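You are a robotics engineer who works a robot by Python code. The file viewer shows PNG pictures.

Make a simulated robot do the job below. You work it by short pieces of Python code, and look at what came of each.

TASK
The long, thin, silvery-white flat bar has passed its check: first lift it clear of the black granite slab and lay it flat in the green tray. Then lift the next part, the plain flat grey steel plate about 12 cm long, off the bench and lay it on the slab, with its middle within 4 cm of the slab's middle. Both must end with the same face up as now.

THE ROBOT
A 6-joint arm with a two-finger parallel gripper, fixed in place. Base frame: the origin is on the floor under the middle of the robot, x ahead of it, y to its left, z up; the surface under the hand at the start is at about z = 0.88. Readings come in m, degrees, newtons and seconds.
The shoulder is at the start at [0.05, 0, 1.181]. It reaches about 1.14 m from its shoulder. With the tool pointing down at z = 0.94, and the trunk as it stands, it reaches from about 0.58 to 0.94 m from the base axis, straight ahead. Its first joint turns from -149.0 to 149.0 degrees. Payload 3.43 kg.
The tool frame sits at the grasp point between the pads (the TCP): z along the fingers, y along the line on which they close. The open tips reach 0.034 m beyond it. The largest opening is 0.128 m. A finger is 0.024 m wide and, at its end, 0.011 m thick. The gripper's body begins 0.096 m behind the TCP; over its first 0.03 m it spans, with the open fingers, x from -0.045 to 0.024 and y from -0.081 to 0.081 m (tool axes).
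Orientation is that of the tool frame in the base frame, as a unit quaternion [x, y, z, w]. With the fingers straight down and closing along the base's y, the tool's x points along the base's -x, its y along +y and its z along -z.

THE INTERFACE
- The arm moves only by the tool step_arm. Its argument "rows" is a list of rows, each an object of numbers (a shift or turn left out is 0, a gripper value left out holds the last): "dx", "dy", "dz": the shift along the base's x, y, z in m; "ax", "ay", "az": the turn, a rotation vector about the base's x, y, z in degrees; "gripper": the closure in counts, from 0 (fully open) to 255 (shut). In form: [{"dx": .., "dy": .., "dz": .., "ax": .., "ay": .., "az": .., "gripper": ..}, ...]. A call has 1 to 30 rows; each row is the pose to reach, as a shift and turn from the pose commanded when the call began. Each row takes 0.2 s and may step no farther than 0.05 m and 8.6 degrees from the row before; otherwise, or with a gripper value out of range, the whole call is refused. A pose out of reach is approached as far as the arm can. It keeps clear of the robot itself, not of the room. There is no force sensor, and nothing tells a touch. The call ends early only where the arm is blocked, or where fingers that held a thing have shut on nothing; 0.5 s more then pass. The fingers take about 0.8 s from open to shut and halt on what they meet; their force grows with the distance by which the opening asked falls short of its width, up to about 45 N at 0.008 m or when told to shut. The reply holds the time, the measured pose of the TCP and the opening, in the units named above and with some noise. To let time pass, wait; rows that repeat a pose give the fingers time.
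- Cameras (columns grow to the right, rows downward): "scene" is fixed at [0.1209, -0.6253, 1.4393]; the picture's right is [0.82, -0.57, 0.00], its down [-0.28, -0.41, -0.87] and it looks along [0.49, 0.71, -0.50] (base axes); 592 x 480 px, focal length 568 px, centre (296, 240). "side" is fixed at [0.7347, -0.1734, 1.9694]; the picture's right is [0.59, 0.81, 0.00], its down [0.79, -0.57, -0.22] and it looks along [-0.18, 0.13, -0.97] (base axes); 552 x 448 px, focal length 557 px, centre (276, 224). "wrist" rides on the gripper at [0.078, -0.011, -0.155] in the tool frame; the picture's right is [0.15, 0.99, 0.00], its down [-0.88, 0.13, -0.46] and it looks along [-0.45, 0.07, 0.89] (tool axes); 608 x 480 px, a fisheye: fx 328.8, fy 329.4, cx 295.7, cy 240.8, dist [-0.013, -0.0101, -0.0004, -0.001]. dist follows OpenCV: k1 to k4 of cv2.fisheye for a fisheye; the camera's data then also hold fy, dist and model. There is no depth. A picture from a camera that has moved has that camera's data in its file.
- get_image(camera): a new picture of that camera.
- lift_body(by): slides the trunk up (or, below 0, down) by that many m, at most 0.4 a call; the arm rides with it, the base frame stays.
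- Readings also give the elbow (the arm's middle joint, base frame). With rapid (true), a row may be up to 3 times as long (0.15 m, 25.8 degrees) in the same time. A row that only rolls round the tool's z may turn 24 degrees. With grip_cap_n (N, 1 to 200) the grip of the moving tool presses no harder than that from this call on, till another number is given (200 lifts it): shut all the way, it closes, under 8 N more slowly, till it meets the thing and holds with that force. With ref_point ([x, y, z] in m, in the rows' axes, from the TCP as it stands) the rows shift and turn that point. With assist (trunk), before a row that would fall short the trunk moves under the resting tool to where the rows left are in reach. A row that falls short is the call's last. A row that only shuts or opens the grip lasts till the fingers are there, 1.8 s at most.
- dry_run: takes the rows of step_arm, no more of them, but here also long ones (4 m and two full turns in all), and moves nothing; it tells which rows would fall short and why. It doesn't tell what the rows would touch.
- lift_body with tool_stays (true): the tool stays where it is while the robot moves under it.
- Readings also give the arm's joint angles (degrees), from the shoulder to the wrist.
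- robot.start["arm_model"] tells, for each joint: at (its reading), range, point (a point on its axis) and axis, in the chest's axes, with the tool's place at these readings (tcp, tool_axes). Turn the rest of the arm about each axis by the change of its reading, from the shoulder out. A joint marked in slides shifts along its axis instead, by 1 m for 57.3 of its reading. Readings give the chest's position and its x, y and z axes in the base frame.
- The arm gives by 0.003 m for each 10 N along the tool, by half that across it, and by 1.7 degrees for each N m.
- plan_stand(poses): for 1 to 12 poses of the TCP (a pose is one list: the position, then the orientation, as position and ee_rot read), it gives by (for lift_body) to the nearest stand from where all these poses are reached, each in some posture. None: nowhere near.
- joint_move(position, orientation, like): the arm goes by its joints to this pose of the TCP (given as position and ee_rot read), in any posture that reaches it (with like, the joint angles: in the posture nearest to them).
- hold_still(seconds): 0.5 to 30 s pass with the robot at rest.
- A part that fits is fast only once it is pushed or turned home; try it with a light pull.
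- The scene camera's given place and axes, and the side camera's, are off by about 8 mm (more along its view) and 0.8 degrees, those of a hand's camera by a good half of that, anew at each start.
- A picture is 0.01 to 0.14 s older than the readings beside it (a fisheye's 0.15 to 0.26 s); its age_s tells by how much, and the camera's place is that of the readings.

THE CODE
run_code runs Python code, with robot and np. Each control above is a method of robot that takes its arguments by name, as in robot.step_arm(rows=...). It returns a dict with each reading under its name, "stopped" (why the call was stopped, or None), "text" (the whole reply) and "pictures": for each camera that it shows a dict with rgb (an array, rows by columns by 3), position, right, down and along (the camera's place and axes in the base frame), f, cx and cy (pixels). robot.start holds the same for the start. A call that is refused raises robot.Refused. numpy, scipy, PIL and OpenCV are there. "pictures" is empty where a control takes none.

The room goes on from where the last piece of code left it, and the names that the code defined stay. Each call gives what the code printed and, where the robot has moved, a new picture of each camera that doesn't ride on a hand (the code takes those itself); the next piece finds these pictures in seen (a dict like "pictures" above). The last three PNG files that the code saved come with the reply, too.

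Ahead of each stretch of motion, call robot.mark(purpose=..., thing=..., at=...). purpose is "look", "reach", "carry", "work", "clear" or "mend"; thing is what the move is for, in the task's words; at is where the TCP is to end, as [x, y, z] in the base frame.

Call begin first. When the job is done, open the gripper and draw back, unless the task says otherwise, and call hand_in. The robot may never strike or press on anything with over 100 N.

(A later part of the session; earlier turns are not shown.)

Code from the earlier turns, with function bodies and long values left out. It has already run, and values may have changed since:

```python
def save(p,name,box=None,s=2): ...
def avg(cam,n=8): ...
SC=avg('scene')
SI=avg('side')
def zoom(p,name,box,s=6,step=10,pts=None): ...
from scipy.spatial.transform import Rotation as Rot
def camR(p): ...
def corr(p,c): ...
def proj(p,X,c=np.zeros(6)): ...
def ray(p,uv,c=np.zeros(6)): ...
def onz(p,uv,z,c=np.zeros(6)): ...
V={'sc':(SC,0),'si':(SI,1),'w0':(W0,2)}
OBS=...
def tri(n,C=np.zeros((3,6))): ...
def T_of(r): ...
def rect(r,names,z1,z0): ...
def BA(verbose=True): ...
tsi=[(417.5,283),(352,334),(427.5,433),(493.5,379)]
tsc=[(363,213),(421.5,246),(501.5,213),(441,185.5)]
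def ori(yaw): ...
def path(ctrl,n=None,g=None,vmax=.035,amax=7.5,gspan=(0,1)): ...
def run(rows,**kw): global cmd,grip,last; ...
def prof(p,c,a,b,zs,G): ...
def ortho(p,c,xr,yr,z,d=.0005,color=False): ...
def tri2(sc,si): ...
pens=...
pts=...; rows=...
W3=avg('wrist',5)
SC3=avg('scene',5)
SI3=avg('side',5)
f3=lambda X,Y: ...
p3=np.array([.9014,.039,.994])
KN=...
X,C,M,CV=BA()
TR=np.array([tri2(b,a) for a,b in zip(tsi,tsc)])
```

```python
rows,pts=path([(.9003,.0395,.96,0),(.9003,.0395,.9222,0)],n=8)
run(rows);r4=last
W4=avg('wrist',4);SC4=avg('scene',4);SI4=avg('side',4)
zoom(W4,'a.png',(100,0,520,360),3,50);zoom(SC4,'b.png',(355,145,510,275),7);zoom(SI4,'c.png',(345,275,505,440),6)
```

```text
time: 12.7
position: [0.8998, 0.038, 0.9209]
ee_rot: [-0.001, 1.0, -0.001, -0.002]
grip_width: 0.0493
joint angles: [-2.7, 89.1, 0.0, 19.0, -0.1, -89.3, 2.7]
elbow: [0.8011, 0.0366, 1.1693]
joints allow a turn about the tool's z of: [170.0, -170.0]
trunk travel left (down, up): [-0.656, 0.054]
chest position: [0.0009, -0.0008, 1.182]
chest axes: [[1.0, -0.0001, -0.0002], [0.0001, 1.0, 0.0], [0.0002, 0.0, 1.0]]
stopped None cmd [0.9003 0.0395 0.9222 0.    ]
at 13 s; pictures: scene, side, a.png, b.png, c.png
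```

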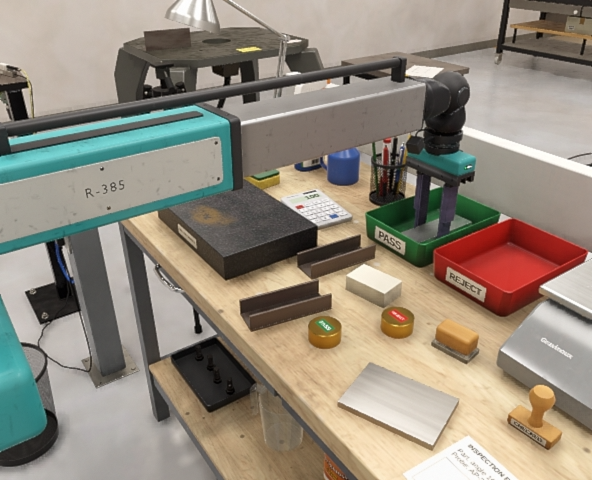

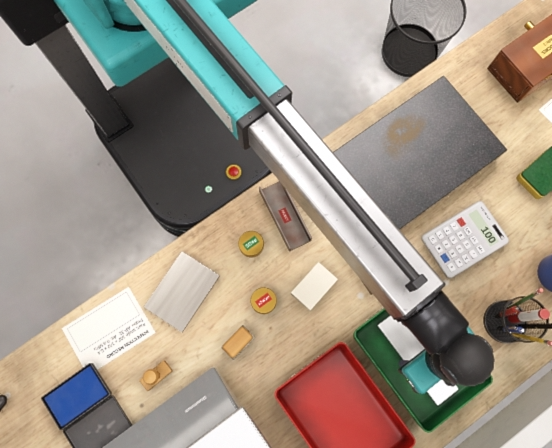

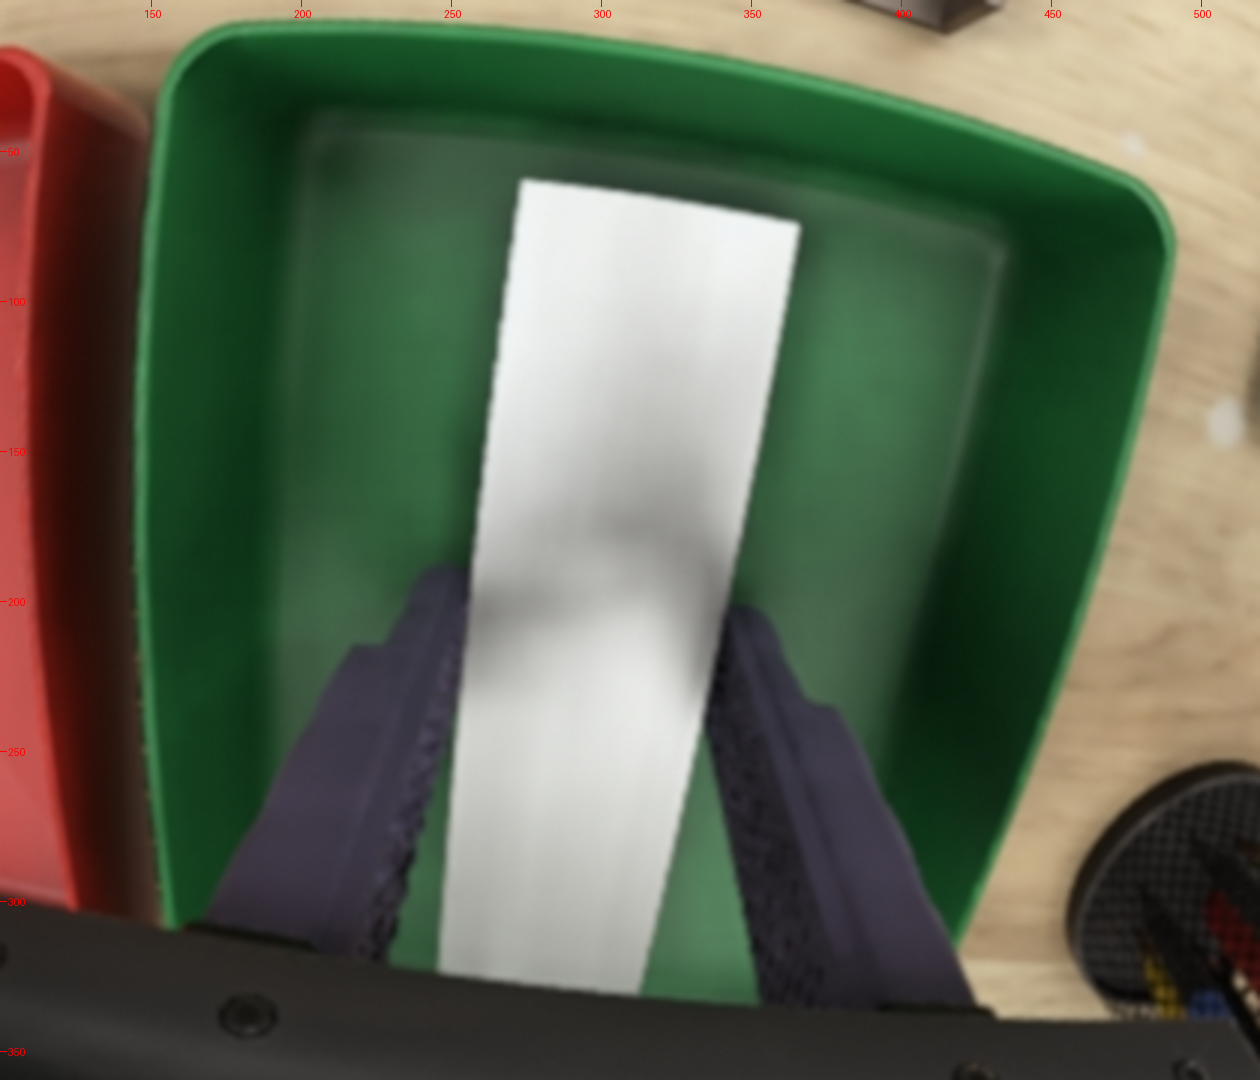

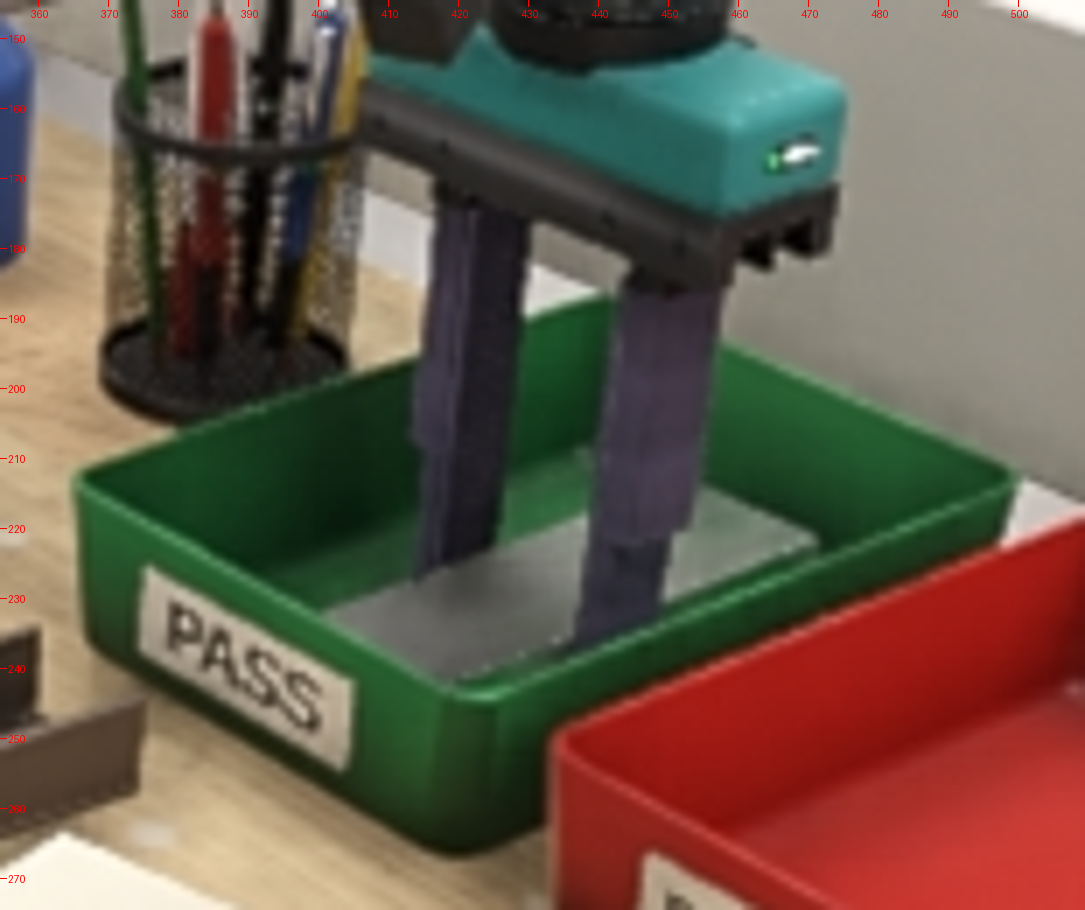

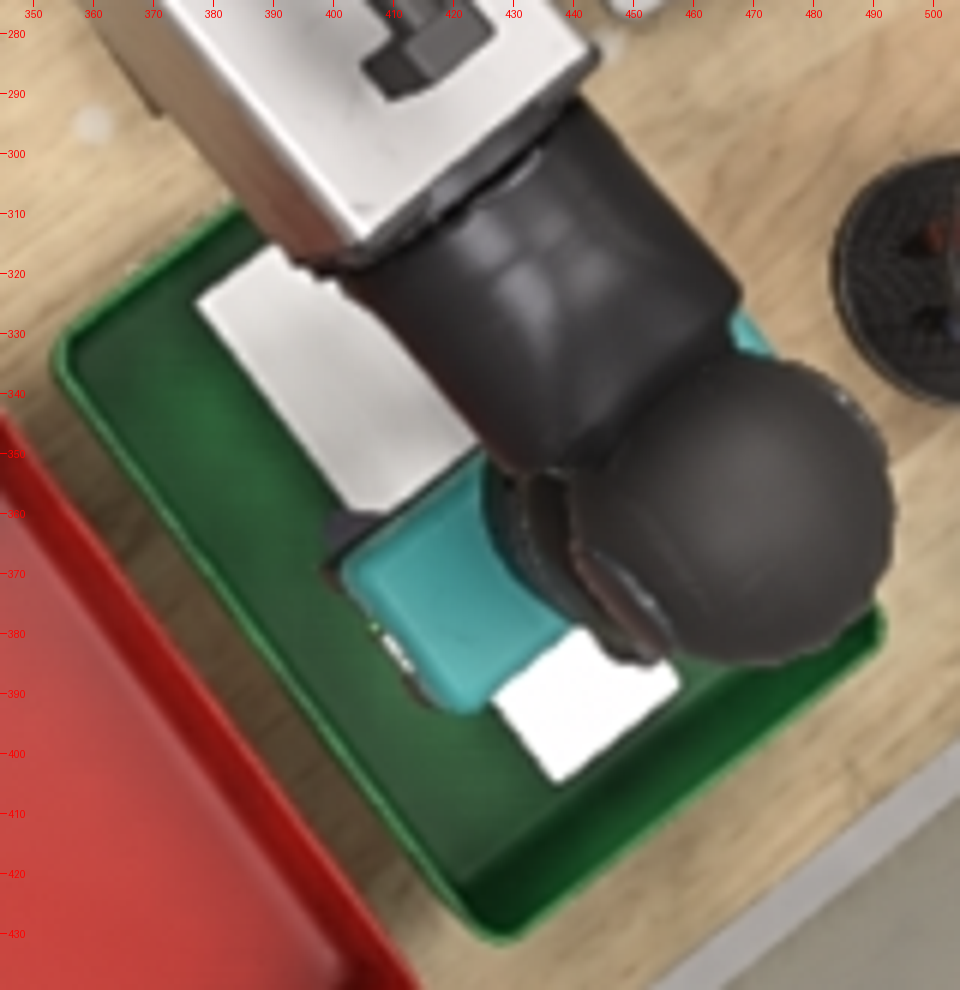

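```python
V['w4']=(W4,2);OBS['w4']=dict(Tsp3=f3(1226,421),Tsp4=f3(1133,145))
X,C,M,CV=BA(False)
print(tri('Tsp3',C),tri('Tsp4',C))
for z in (.883,.885,.887):
    print(z,[onz(W4,f3(*u),z,CV['w4']) for u in [(308,112),(1010,230)]],[onz(W3,f3(*u),z,CV['w3']) for u in [(385,143),(905,228)]])
```

```text
cost 37.98100631500328 z [0.8815 0.05   0.0124 0.0086] [0.0009 0.0007 0.0006 0.0007] slab top 0.9315457402319781 0.0008244833775913497
slab [ 0.591   0.2802 -0.0006  0.2973  0.1975] [0.0005 0.0006 0.0022 0.0007 0.0007]
bar [0.6358 0.2798 0.053  0.1798 0.0503] [0.0004 0.0005 0.0024 0.0005 0.0003]
plate [ 0.536  -0.2526  0.3791  0.1295  0.0899] [0.0011 0.0011 0.0039 0.0006 0.0007]
[[-0.0011  0.0026  0.008   0.0024 -0.0006  0.0059]
 [ 0.0008 -0.0022 -0.0038 -0.0036  0.0025  0.0004]
 [ 0.0003  0.0001 -0.0015 -0.0057 -0.0032  0.0028]]
[0.8252 0.1766 0.8826] [0.7707 0.1378 0.8801]
0.883 [array([ 0.7989, -0.0293,  0.883 ]), array([0.7998, 0.1113, 0.883 ])] [array([ 0.7992, -0.0298,  0.883 ]), array([0.8001, 0.1105, 0.883 ])]
0.885 [array([ 0.7991, -0.0287,  0.885 ]), array([0.8   , 0.1104, 0.885 ])] [array([ 0.7994, -0.0294,  0.885 ]), array([0.8003, 0.1098, 0.885 ])]
0.887 [array([ 0.7994, -0.0281,  0.887 ]), array([0.8003, 0.1096, 0.887 ])] [array([ 0.7996, -0.0289,  0.887 ]), array([0.8005, 0.1092, 0.887 ])]
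at 13 s; pictures: none, as the robot has not moved
```

```python
robot.mark(purpose='clear',thing='silvery-white flat bar',at=[.900,.0395,.99])
rows,pts=path([(.9003,.0395,.99,0)],n=4)
run([dict(gripper=105)]+rows)
W5=avg('wrist',2)
if last['stopped'] is None and last['grip_width']>.07:
    robot.mark(purpose='reach',thing='plain flat grey steel plate',at=[.536,-.2526,.918])
    rows,pts=path([(.87,.015,1.03,-5),(.536,-.2526,1.03,-68.3),(.536,-.2526,.958,-68.3)],g=20,gspan=(.2,.8),vmax=.04)
    print(len(rows),robot.dry_run(rows=rows)['text']);run(rows);r6=last
    W6=avg('wrist',5);SC6=avg('scene',5);SI6=avg('side',5)
    pl=np.array([M[n] for n in ['p1','p2','p3','p4','Tpaper']]);print(proj(W6,pl,C[2]))
    zoom(W5,'a.png',(100,0,520,360),2,50);zoom(W6,'b.png',(170,60,430,330),4,10,proj(W6,pl,C[2]));zoom(SC6,'c.png',(325,300,485,460),6)
```

```text
time: 14.5
position: [0.8998, 0.0397, 0.9893]
ee_rot: [-0.001, 1.0, -0.001, -0.002]
grip_width: 0.0753
joint angles: [-2.7, 93.7, 0.0, 19.1, -0.1, -93.8, 2.7]
elbow: [0.8024, 0.0366, 1.2291]
joints allow a turn about the tool's z of: [170.0, -170.0]
trunk travel left (down, up): [-0.656, 0.054]
chest position: [0.0006, -0.0009, 1.182]
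chest axes: [[1.0, -0.0001, 0.0], [0.0001, 1.0, 0.0], [0.0, 0.0, 1.0]]
stopped None cmd [0.9003 0.0395 0.99   0.    ]
16 every row is in reach
time: 18.2
position: [0.5359, -0.2516, 0.9581]
ee_rot: [0.563, 0.827, 0.001, 0.0]
grip_width: 0.1188
joint angles: [27.4, 92.5, 0.0, 1.6, 0.0, -92.4, 41.1]
elbow: [0.4489, -0.206, 1.2006]
joints allow a turn about the tool's z of: [130.0, -210.0]
trunk travel left (down, up): [-0.656, 0.054]
chest position: [0.0006, -0.0009, 1.182]
chest axes: [[1.0, -0.0001, 0.0001], [0.0001, 1.0, 0.0], [-0.0001, 0.0, 1.0]]
stopped None cmd [  0.536   -0.2526   0.958  -68.3   ]
[[241.9012  96.7785]
 [373.0325 115.7175]
 [338.3361 275.1045]
 [229.3582 262.0898]
 [282.7482 290.7553]]
at 18 s; pictures: scene, side, a.png, b.png, c.png
```

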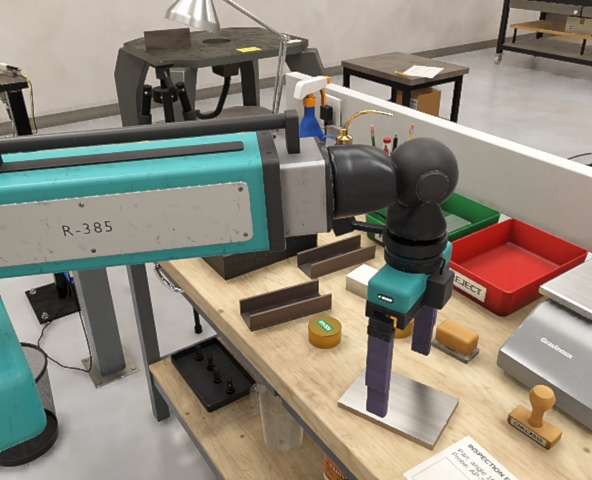

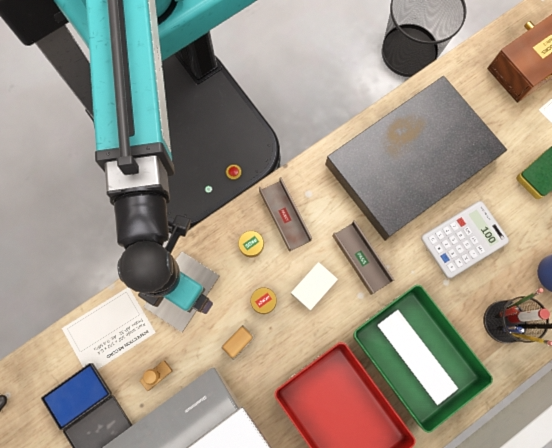

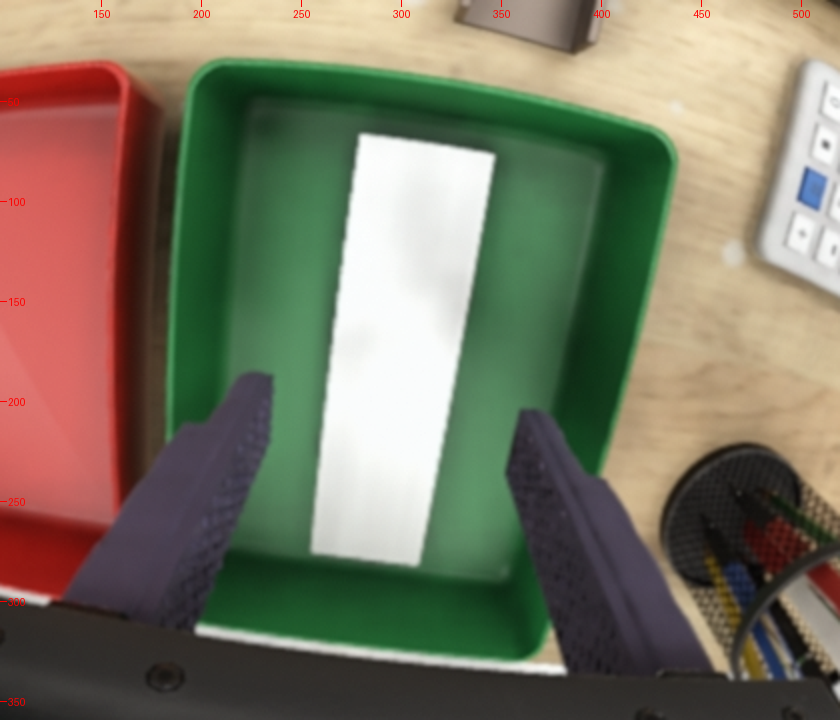

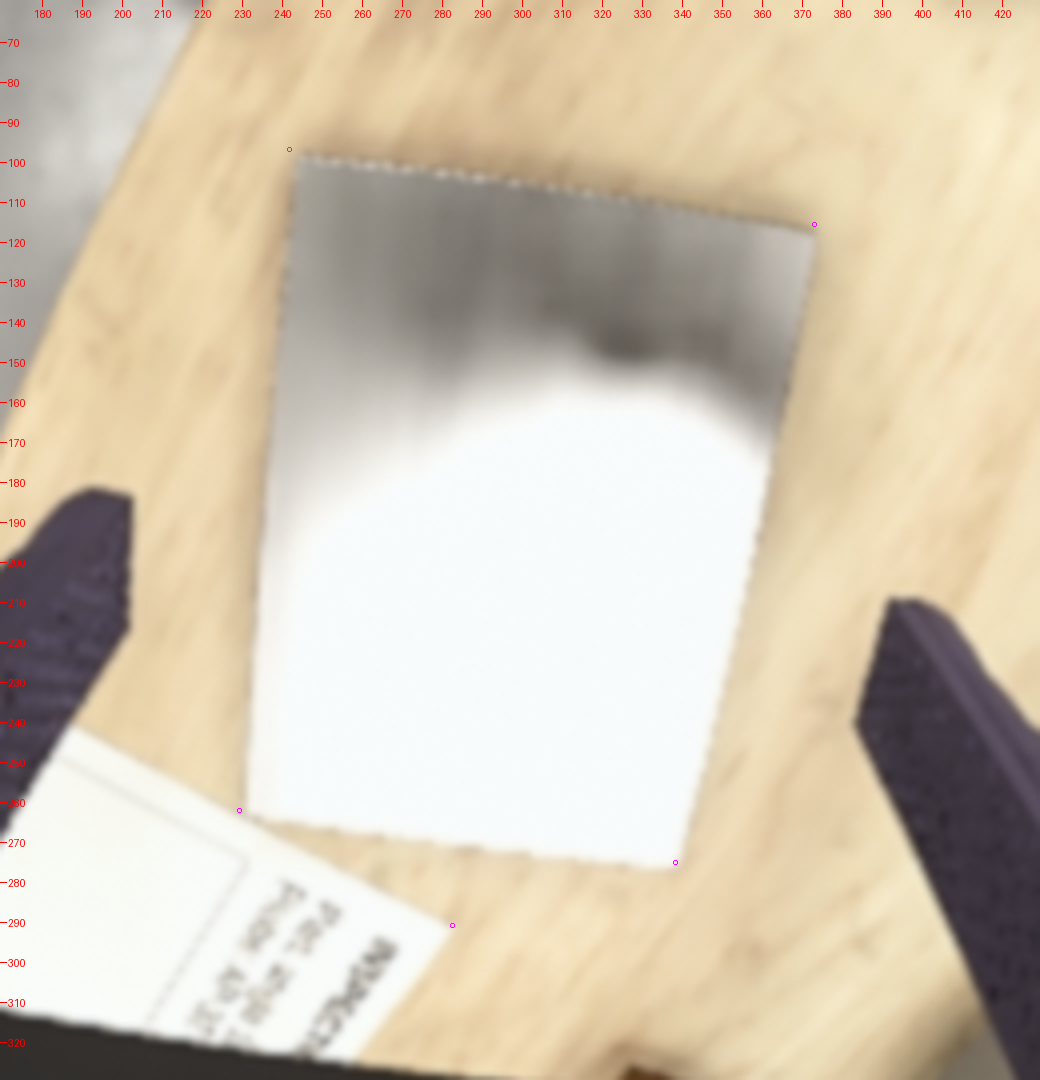

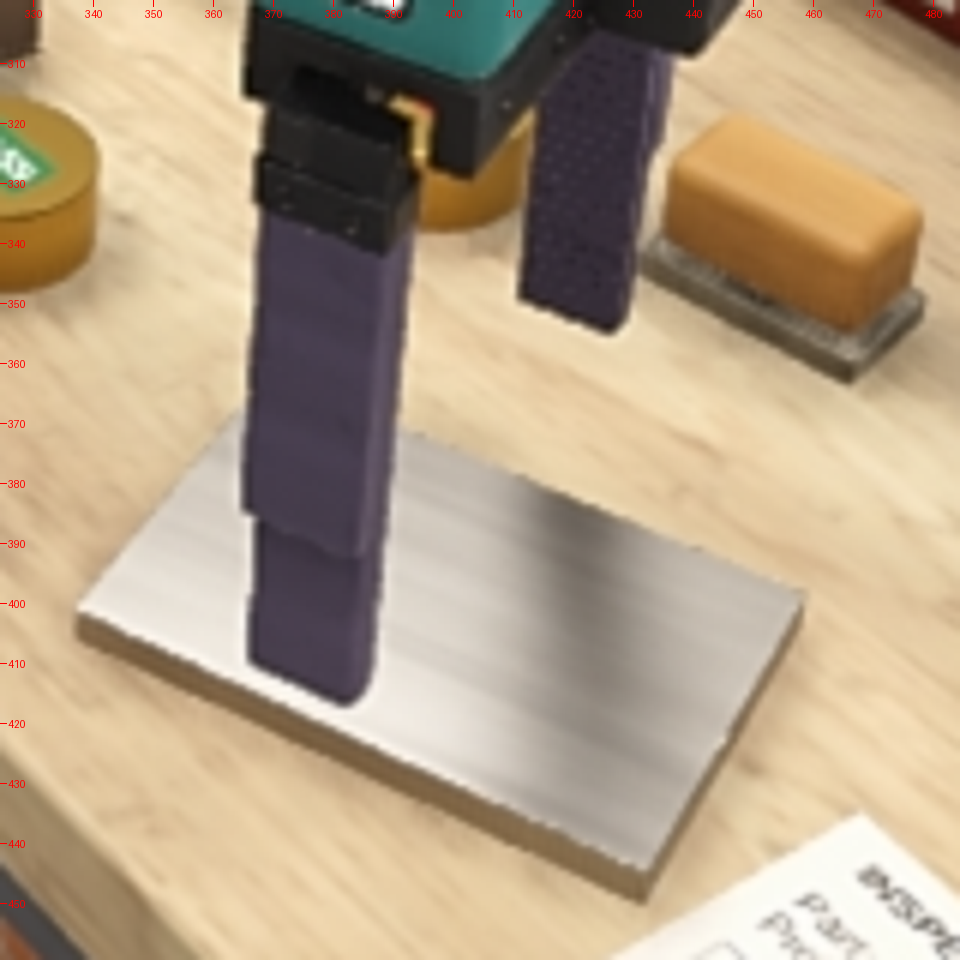

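```python
f6=lambda X,Y:(170+X/4-.5,60+Y/4-.5)
V['w6']=(W6,2);OBS['w6']=dict(p1=f6(297,155),p2=f6(817,232),p3=f6(679,870),p4=f6(245,815),Tpaper=f6(456,930))
p6=np.array([.536,-.2524,.9576]);R6=ori(-68.4).as_matrix()
KN+=[('sc',p6+R6@[.012,.0594,.034],(410.5,349),.8),('sc',p6+R6@[-.012,.0594,.034],(426.5,355.6),.8)]
X,C,M,CV=BA()
```

```text
sc {'A': (-0.2, -0.2), 'B': (-0.5, -0.3), 'C': (-0.4, -0.5), 'D': (0.6, -0.7), 'A_': (0.1, 0.6), 'B_': (0.2, 1.5), 'a': (-0.1, 0.1), 'b': (0.1, -0.7), 'c': (-0.0, -0.0), 'd': (0.3, 0.5), 'b_': (0.1, 1.2), 'p1': (0.3, -0.4), 'p2': (-0.3, 0.0), 'p3': (-0.1, 0.2), 'p4': (0.4, 0.2), 'p1_': (-0.0, -0.6), 'p4_': (-0.1, -0.3), 'Tpaper': (-0.1, 0.0), 'Tspot': (0.0, -0.4), 'red': (-0.2, 0.2), 'blue': (-0.7, -0.2)}
si {'A': (0.1, 0.1), 'B': (0.1, 0.1), 'D': (0.3, -0.1), 'B_': (0.1, 0.8), 'C_': (-0.4, 0.1), 'a': (0.0, 0.4), 'b': (-0.0, 0.4), 'c': (0.2, -0.2), 'd': (-0.0, 0.1), 'p1': (-0.3, -0.2), 'p2': (-0.1, 0.4), 'p3': (0.2, 0.0), 'p4': (-0.3, -0.2), 'Tpaper': (-0.1, 0.2), 'Tspot': (-0.2, -0.0), 'red': (0.3, -0.1), 'blue': (-0.1, -0.4), 'Tsp3': (0.0, -0.4)}
w0 {'a': (-0.3, -0.1), 'b': (0.2, -0.1), 'c': (0.3, -0.2), 'd': (-0.0, -0.2), 'C': (0.6, -0.1), 'D': (-0.3, -0.0), 'red': (0.3, 0.0), 'blue': (-0.2, 0.2), 'Tsp2': (0.0, 0.0), 'Tsp4': (-0.7, 0.5)}
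w1 {'a': (-0.0, -0.2), 'd': (0.1, -0.2), 'D': (-0.1, -0.1), 'b': (-0.0, 0.0), 'c': (-0.0, 0.2), 'red': (-0.0, 0.4), 'Tsp2': (-0.0, -0.0)}
w3 {'blue': (-0.4, 0.2), 'Tsp3': (-0.2, -0.5), 'Tsp4': (0.4, 0.0)}
w4 {'Tsp3': (-0.0, 0.4), 'Tsp4': (-0.0, -0.2)}
w6 {'p1': (-0.2, 0.1), 'p2': (0.3, -0.0), 'p3': (-0.2, -0.5), 'p4': (-0.1, 0.2), 'Tpaper': (0.1, 0.0)}
kn w0 [ 0.7 -0.8]
kn w0 [0.3 1.6]
kn w0 [ 2.  -0.3]
kn w0 [1.6 1.1]
kn sc [ 0.8 -1.4]
kn sc [ 0.1 -1.4]
kn si [ 1.4 -1.8]
kn w1 [-0.5 -1. ]
kn w1 [-1.4  0.5]
kn w1 [ 1.3 -0. ]
kn sc [ 0.9 -0.6]
kn sc [-0.1 -0.3]
kn sc [0.  0.4]
kn sc [-0.1  0.3]
kn si [-0.1 -0.4]
kn si [-0.2 -1. ]
kn sc [-0.5  0.9]
kn sc [0.2 0.8]
cost 42.70393764438016 z [0.8805 0.0504 0.0124 0.0085] [0.0008 0.0007 0.0006 0.0006] slab top 0.9308119491055432 0.0007529264824851696
slab [0.5908 0.28   0.0003 0.2976 0.1977] [0.0005 0.0005 0.0019 0.0007 0.0006]
bar [0.6357 0.2796 0.0537 0.1799 0.0503] [0.0004 0.0004 0.0022 0.0005 0.0003]
plate [ 0.5363 -0.2536  0.379   0.1299  0.0898] [0.0007 0.0006 0.0026 0.0005 0.0004]
[[ 0.0001  0.0043  0.0067  0.0032 -0.0015  0.0054]
 [ 0.001  -0.002  -0.0044 -0.004   0.0019 -0.0006]
 [-0.0002  0.0002 -0.001  -0.0041 -0.0031  0.0021]]
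at 18 s; pictures: none, as the robot has not moved
```

```python
rows,pts=path([(.5363,-.2534,.9172,-68.25)],n=5)
run(rows+[dict(rows[-1],gripper=255)]);rg2=last
W7=avg('wrist',4);SC7=avg('scene',4)
zoom(W7,'a.png',(170,60,430,340),3,20);zoom(SC7,'b.png',(325,330,485,470),6)
```

```text
time: 20.6
position: [0.5352, -0.2529, 0.9168]
ee_rot: [0.563, 0.827, 0.001, 0.001]
grip_width: 0.0898
joint angles: [27.6, 88.1, 0.0, 1.6, 0.0, -88.0, 40.9]
elbow: [0.4486, -0.2063, 1.1652]
joints allow a turn about the tool's z of: [130.0, -210.0]
trunk travel left (down, up): [-0.656, 0.054]
chest position: [0.0006, -0.0009, 1.182]
chest axes: [[1.0, 0.0, 0.0001], [0.0, 1.0, 0.0], [-0.0001, 0.0, 1.0]]
stopped None cmd [  0.5363  -0.2534   0.9172 -68.25  ]
at 21 s; pictures: scene, side, a.png, b.png
```

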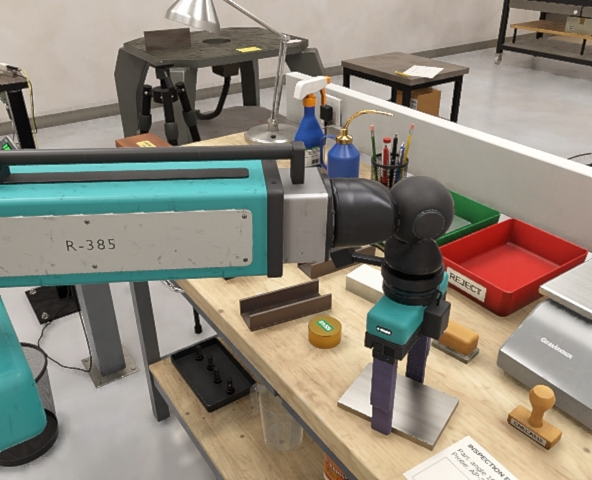

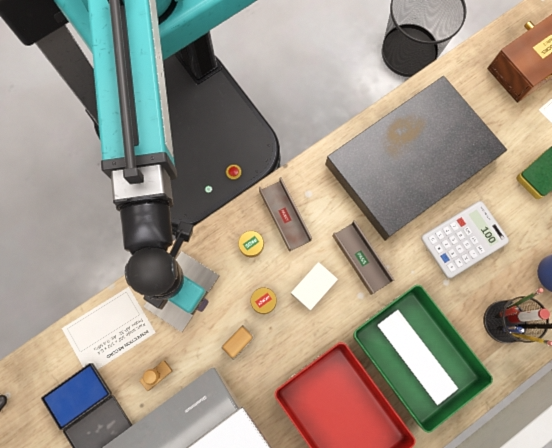

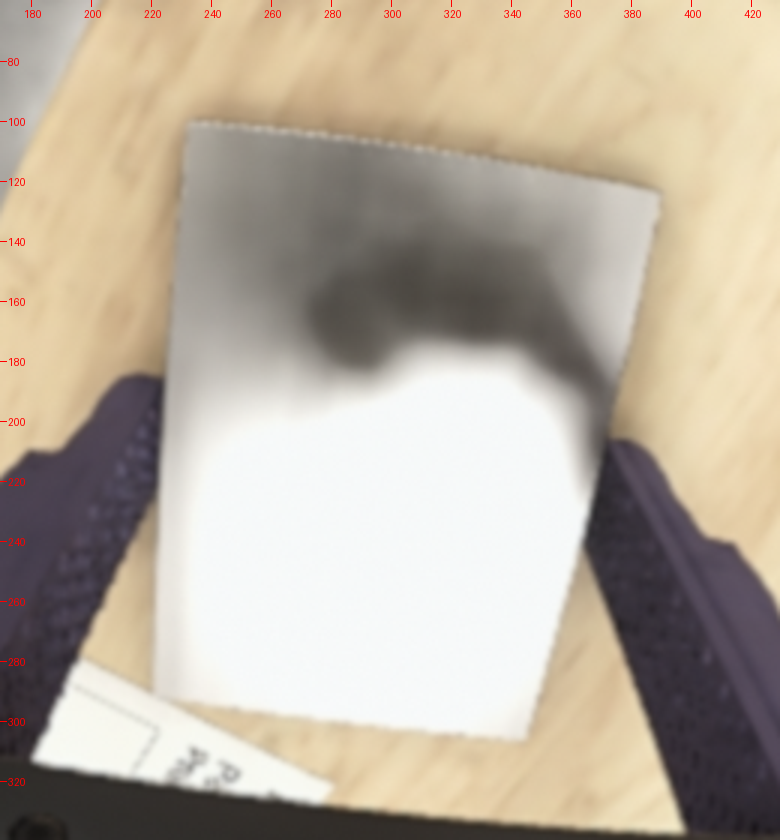

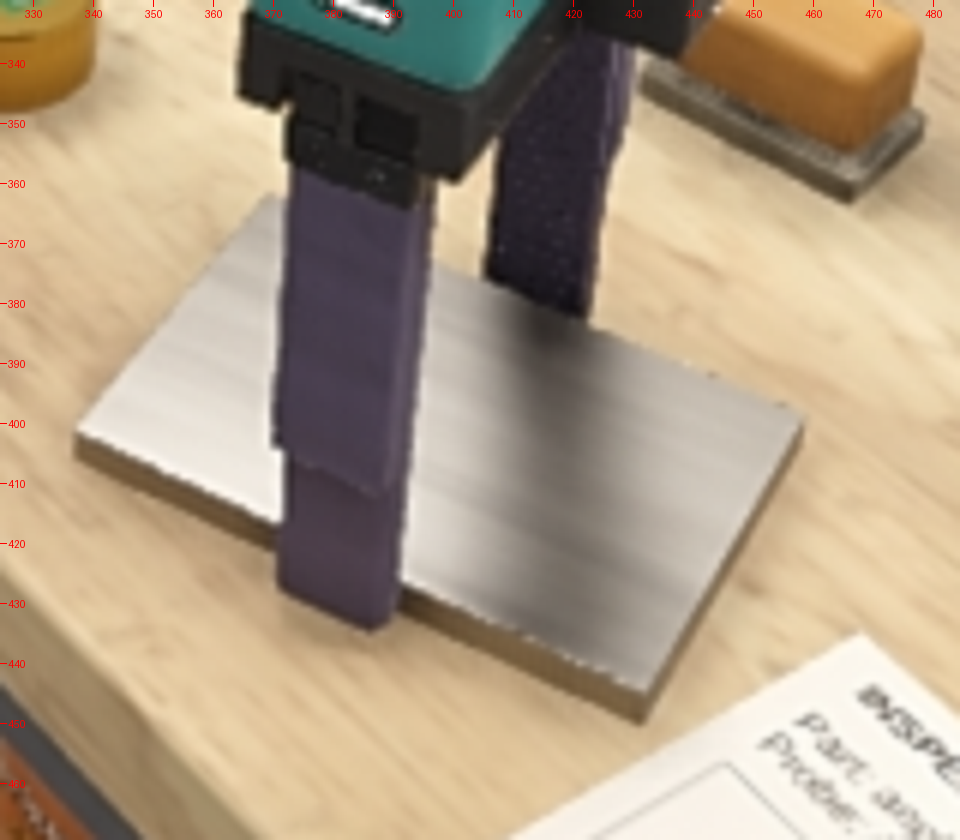

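```python
robot.mark(purpose='carry',thing='plain flat grey steel plate, to the middle of the slab',at=[.591,.280,.967])
rows,pts=path([(.5363,-.2534,.96,-68.25),(.5363,-.2534,1.01,-68.25),(.585,-.16,1.03,-72),(.615,0,1.03,-80),(.60,.2,1.03,-88),(.591,.28,1.02,-90),(.591,.28,.984,-90)],vmax=.032)
print(len(rows),np.hypot(pts[:,0]-.05,pts[:,1]).min());t=robot.dry_run(rows=rows)['text'];print(t)
if 'every row' in t:
    run(rows)
    W8=avg('wrist',4);SC8=avg('scene',4)
    zoom(W8,'a.png',(170,60,430,340),3,20);zoom(SC8,'b.png',(145,140,330,290),6)
```

```text
24 0.5483605109779514
every row is in reach
time: 26.1
position: [0.5906, 0.2791, 0.9829]
ee_rot: [0.706, 0.708, 0.002, 0.002]
grip_width: 0.0898
joint angles: [-27.4, 94.6, 0.0, 5.1, -0.1, -94.3, 117.2]
elbow: [0.5001, 0.2339, 1.2223]
joints allow a turn about the tool's z of: [50.0, -290.0]
trunk travel left (down, up): [-0.656, 0.054]
chest position: [0.0001, 0.0002, 1.181]
chest axes: [[1.0, 0.0, -0.0004], [0.0, 1.0, -0.0003], [0.0004, 0.0003, 1.0]]
stopped None cmd [  0.591   0.28    0.984 -90.   ]
at 26 s; pictures: scene, side, a.png, b.png
```

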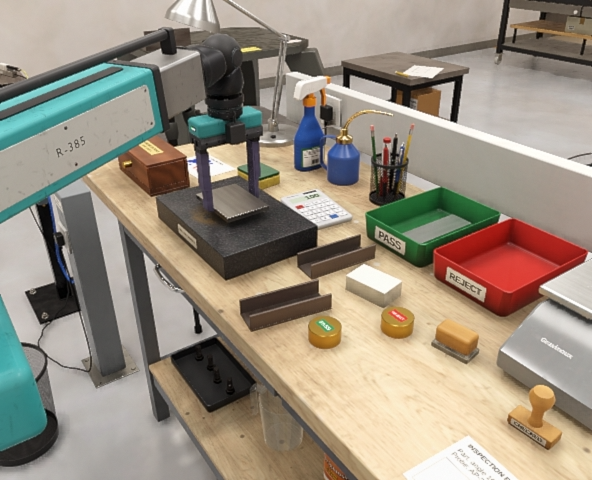

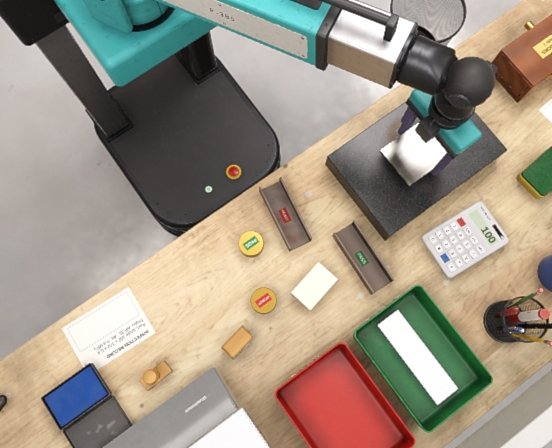

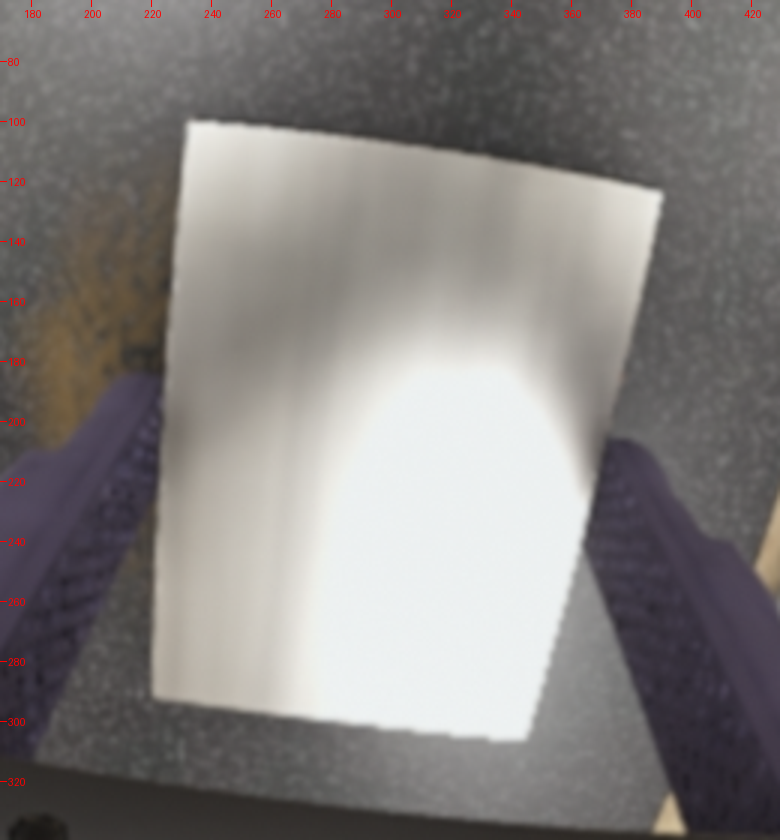

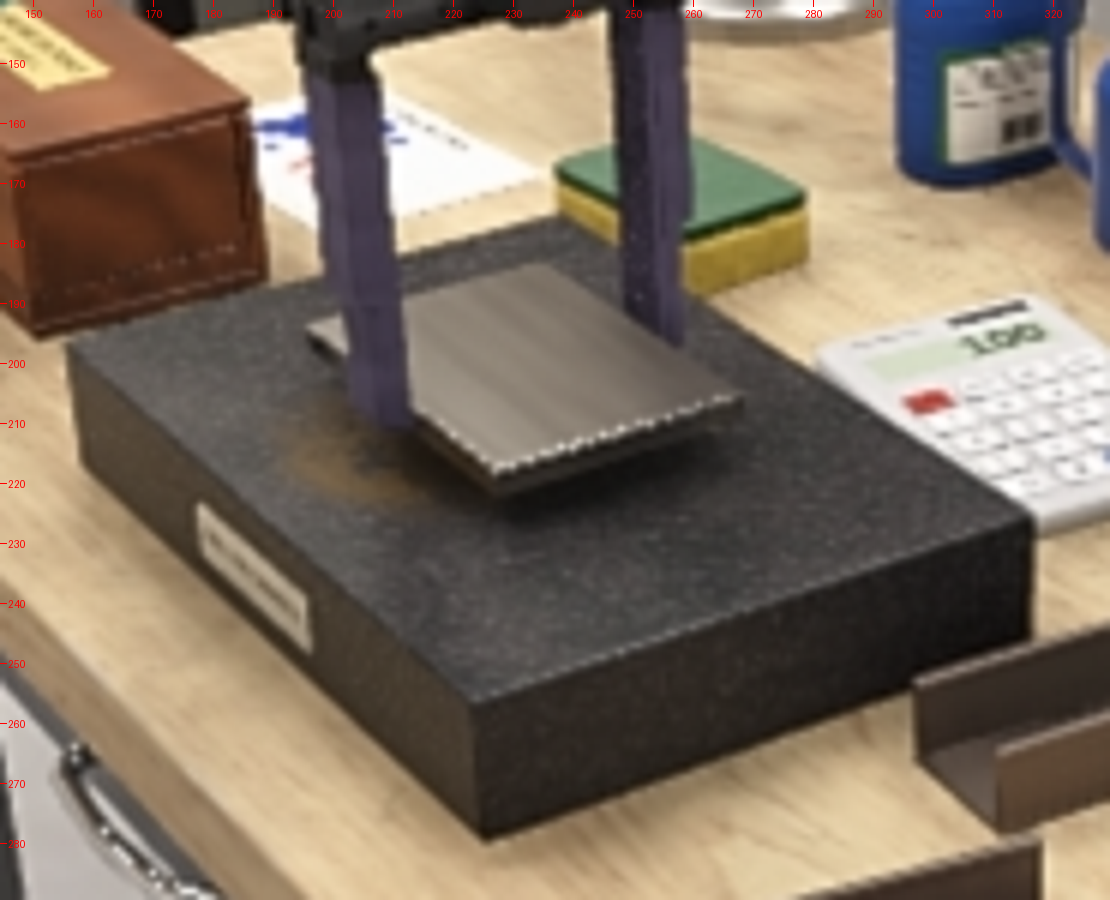

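```python
rows,pts=path([(.591,.280,.9672,-90)],n=4);run(rows)
if last['stopped'] is None:
    robot.mark(purpose='clear',thing='plain flat grey steel plate',at=[.60,.31,1.12])
    rows,pts=path([(.591,.280,1.06,-90),(.60,.31,1.12,-90)])
    run([dict(gripper=15)]+rows)
    W9=avg('wrist',4);SC9=avg('scene',4);SI9=avg('side',4)
    zoom(W9,'a.png',(0,0,608,400),2,50);zoom(SC9,'b.png',(145,165,330,290),6)
    save(np.hstack([SI['rgb'],SI9['rgb']]),'c.png',s=1.3)
```

```text
time: 27.1
position: [0.5922, 0.2794, 0.9716]
ee_rot: [0.706, 0.708, 0.001, 0.002]
grip_width: 0.0898
joint angles: [-27.4, 93.4, 0.0, 5.1, -0.1, -93.2, 117.2]
elbow: [0.4984, 0.2322, 1.2099]
joints allow a turn about the tool's z of: [50.0, -290.0]
trunk travel left (down, up): [-0.656, 0.054]
chest position: [-0.0006, 0.0007, 1.181]
chest axes: [[1.0, 0.0, 0.0002], [0.0, 1.0, 0.0002], [-0.0002, -0.0002, 1.0]]
stopped None cmd [  0.591    0.28     0.9672 -90.    ]
time: 30.4
position: [0.6008, 0.3112, 1.1192]
ee_rot: [0.706, 0.708, 0.001, 0.002]
grip_width: 0.1209
joint angles: [-29.5, 106.4, 0.0, 7.8, -0.1, -106.2, 119.3]
elbow: [0.512, 0.2602, 1.3369]
joints allow a turn about the tool's z of: [50.0, -70.0]
trunk travel left (down, up): [-0.656, 0.054]
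chest position: [-0.0003, 0.001, 1.1807]
chest axes: [[1.0, 0.0, 0.0], [0.0, 1.0, -0.0001], [0.0, 0.0001, 1.0]]
stopped None cmd [  0.6    0.31   1.12 -90.  ]
at 30 s; pictures: scene, side, a.png, b.png, c.png
```

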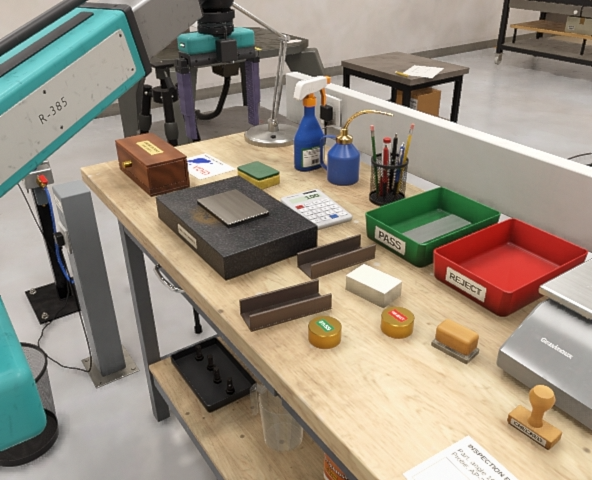

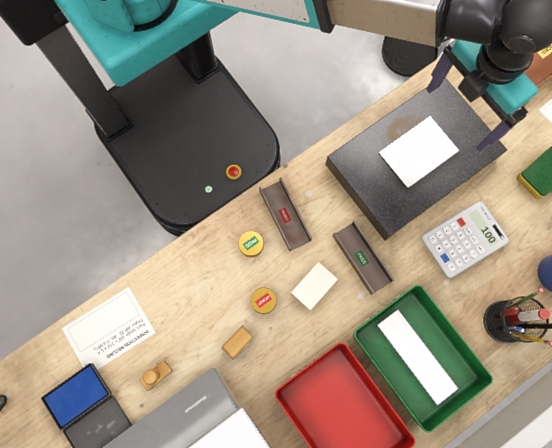

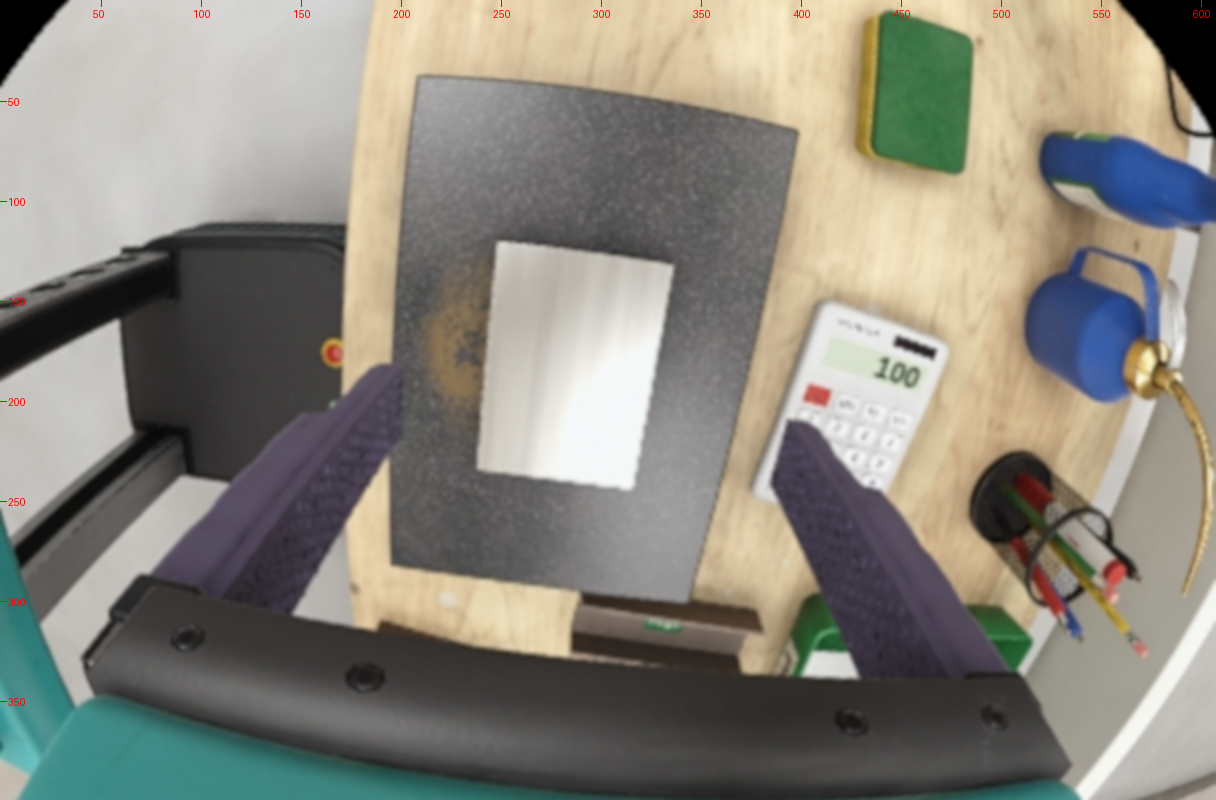

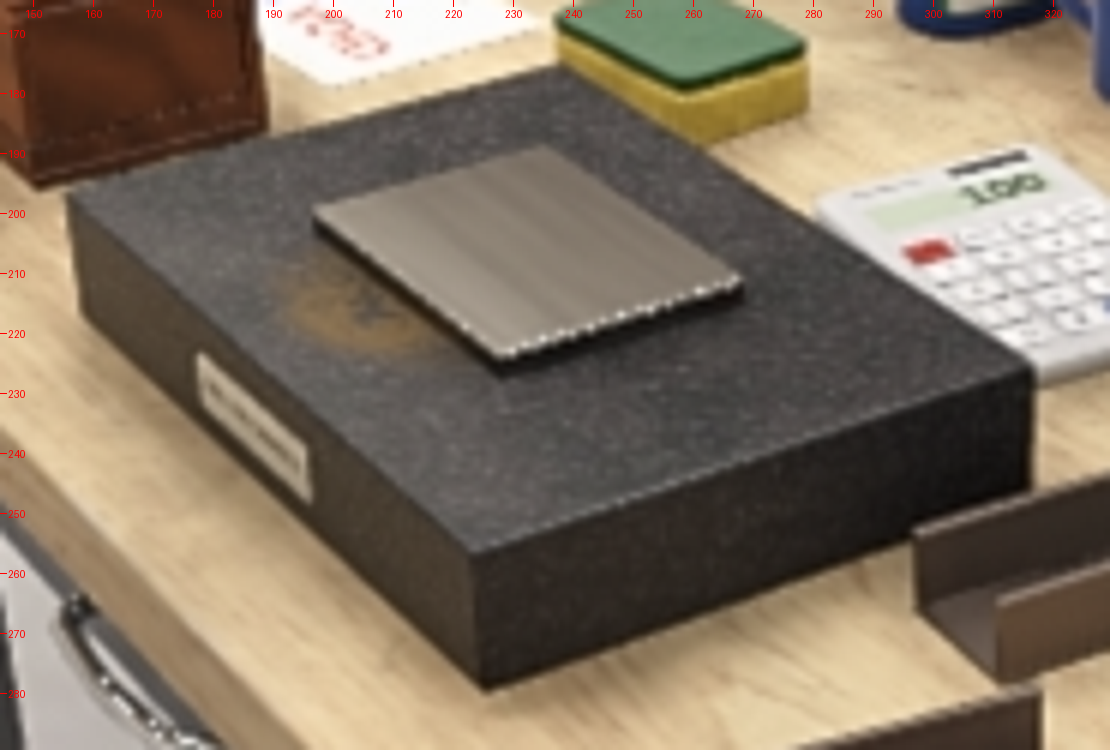

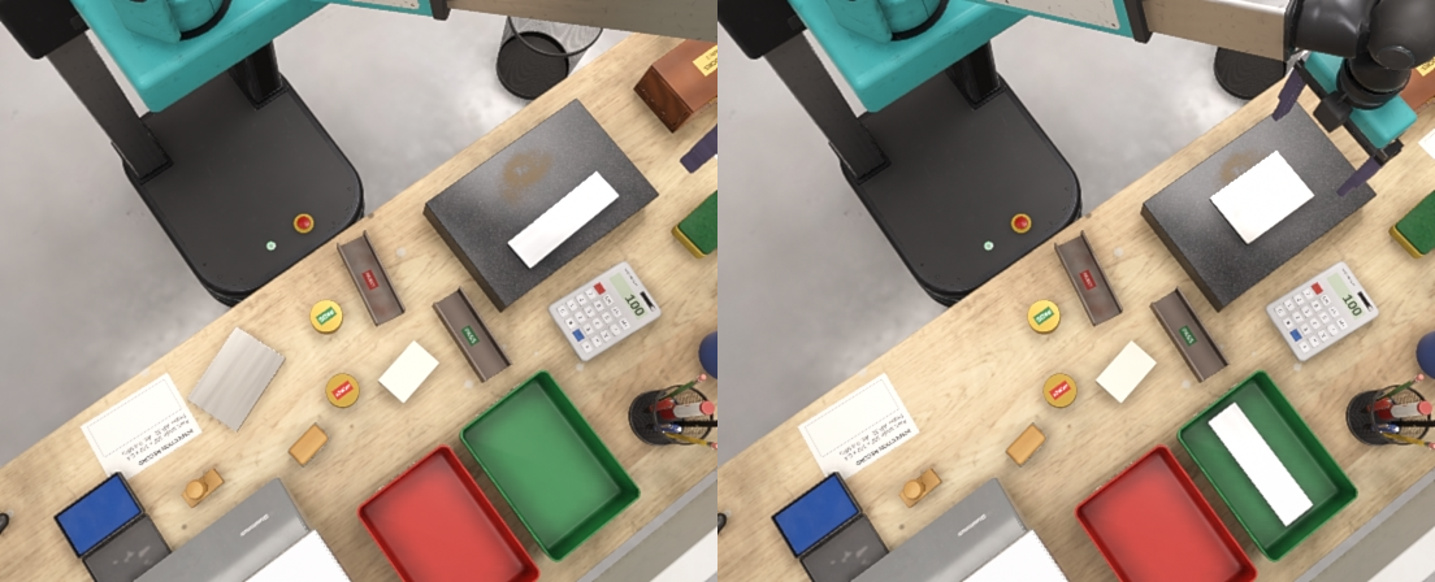

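```python
def trix(obs):
    A=np.zeros((3,3));b=np.zeros(3)
    for p,uv,c in obs:
        o,d=ray(p,uv,c);Mx=np.eye(3)-np.outer(d,d);A+=Mx;b+=Mx@o
    return np.linalg.solve(A,b)
fs=lambda X,Y:(145+X/6-.5,165+Y/6-.5);fw=lambda X,Y:(X/2-.5,Y/2-.5)
pc=np.array([trix([(SC9,fs(*a),C[0]),(W9,fw(*b),C[2])]) for a,b in [((311,211),(497,240)),((500,362),(477,470)),((745,283),(633,490)),((543,145),(674,265))]])
sc=np.array([trix([(SC9,fs(*a),C[0]),(W9,fw(*b),C[2])]) for a,b in [((66,192),(418,75)),((478,555),(391,565)),((1036,367),(690,604)),((558,65),(799,130))]])
print(pc,sc,'offset',pc.mean(0)-sc.mean(0),sep='\n')
print('bar',np.array([trix([(SI9,a,C[1]),(W5,(100+b[0]/2-.5,b[1]/2-.5),C[2])]) for a,b in [((376.8,324.7),(359,133)),((437.3,405.2),(310,552)),((458,388.5),(419,567))]]))
save(np.hstack([SC['rgb'],SC9['rgb']]),'a.png',s=1.2);zoom(SI9,'b.png',(345,275,505,440),4)
```

```text
[[0.5461 0.3457 0.9402]
 [0.5466 0.2144 0.9396]
 [0.6371 0.2153 0.9404]
 [0.6362 0.346  0.9409]]
[[0.4922 0.4302 0.9297]
 [0.4923 0.131  0.9301]
 [0.6915 0.1308 0.9301]
 [0.6905 0.4314 0.9283]]
offset
[-0.0001 -0.0005  0.0107]
bar [[0.8105 0.0137 0.8931]
 [0.9919 0.0138 0.8952]
 [0.9908 0.0638 0.898 ]]
at 30 s; pictures: a.png, b.png
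```

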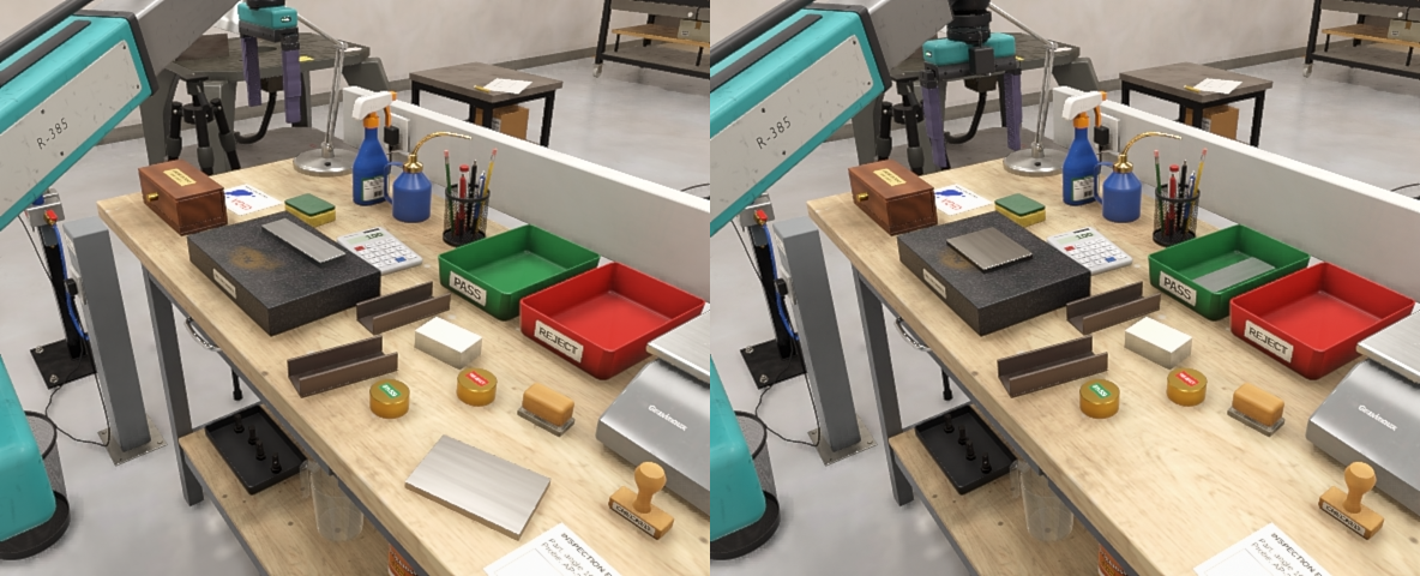

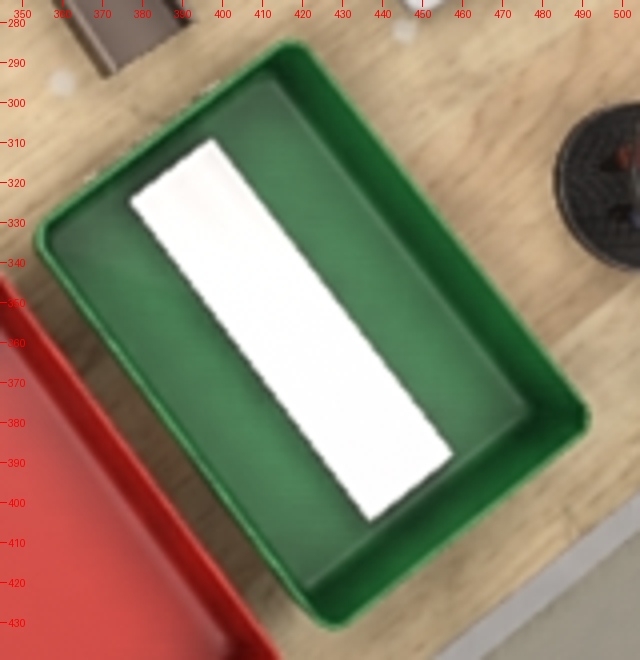

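Request:
hand_in()

```text
Handed in.
```

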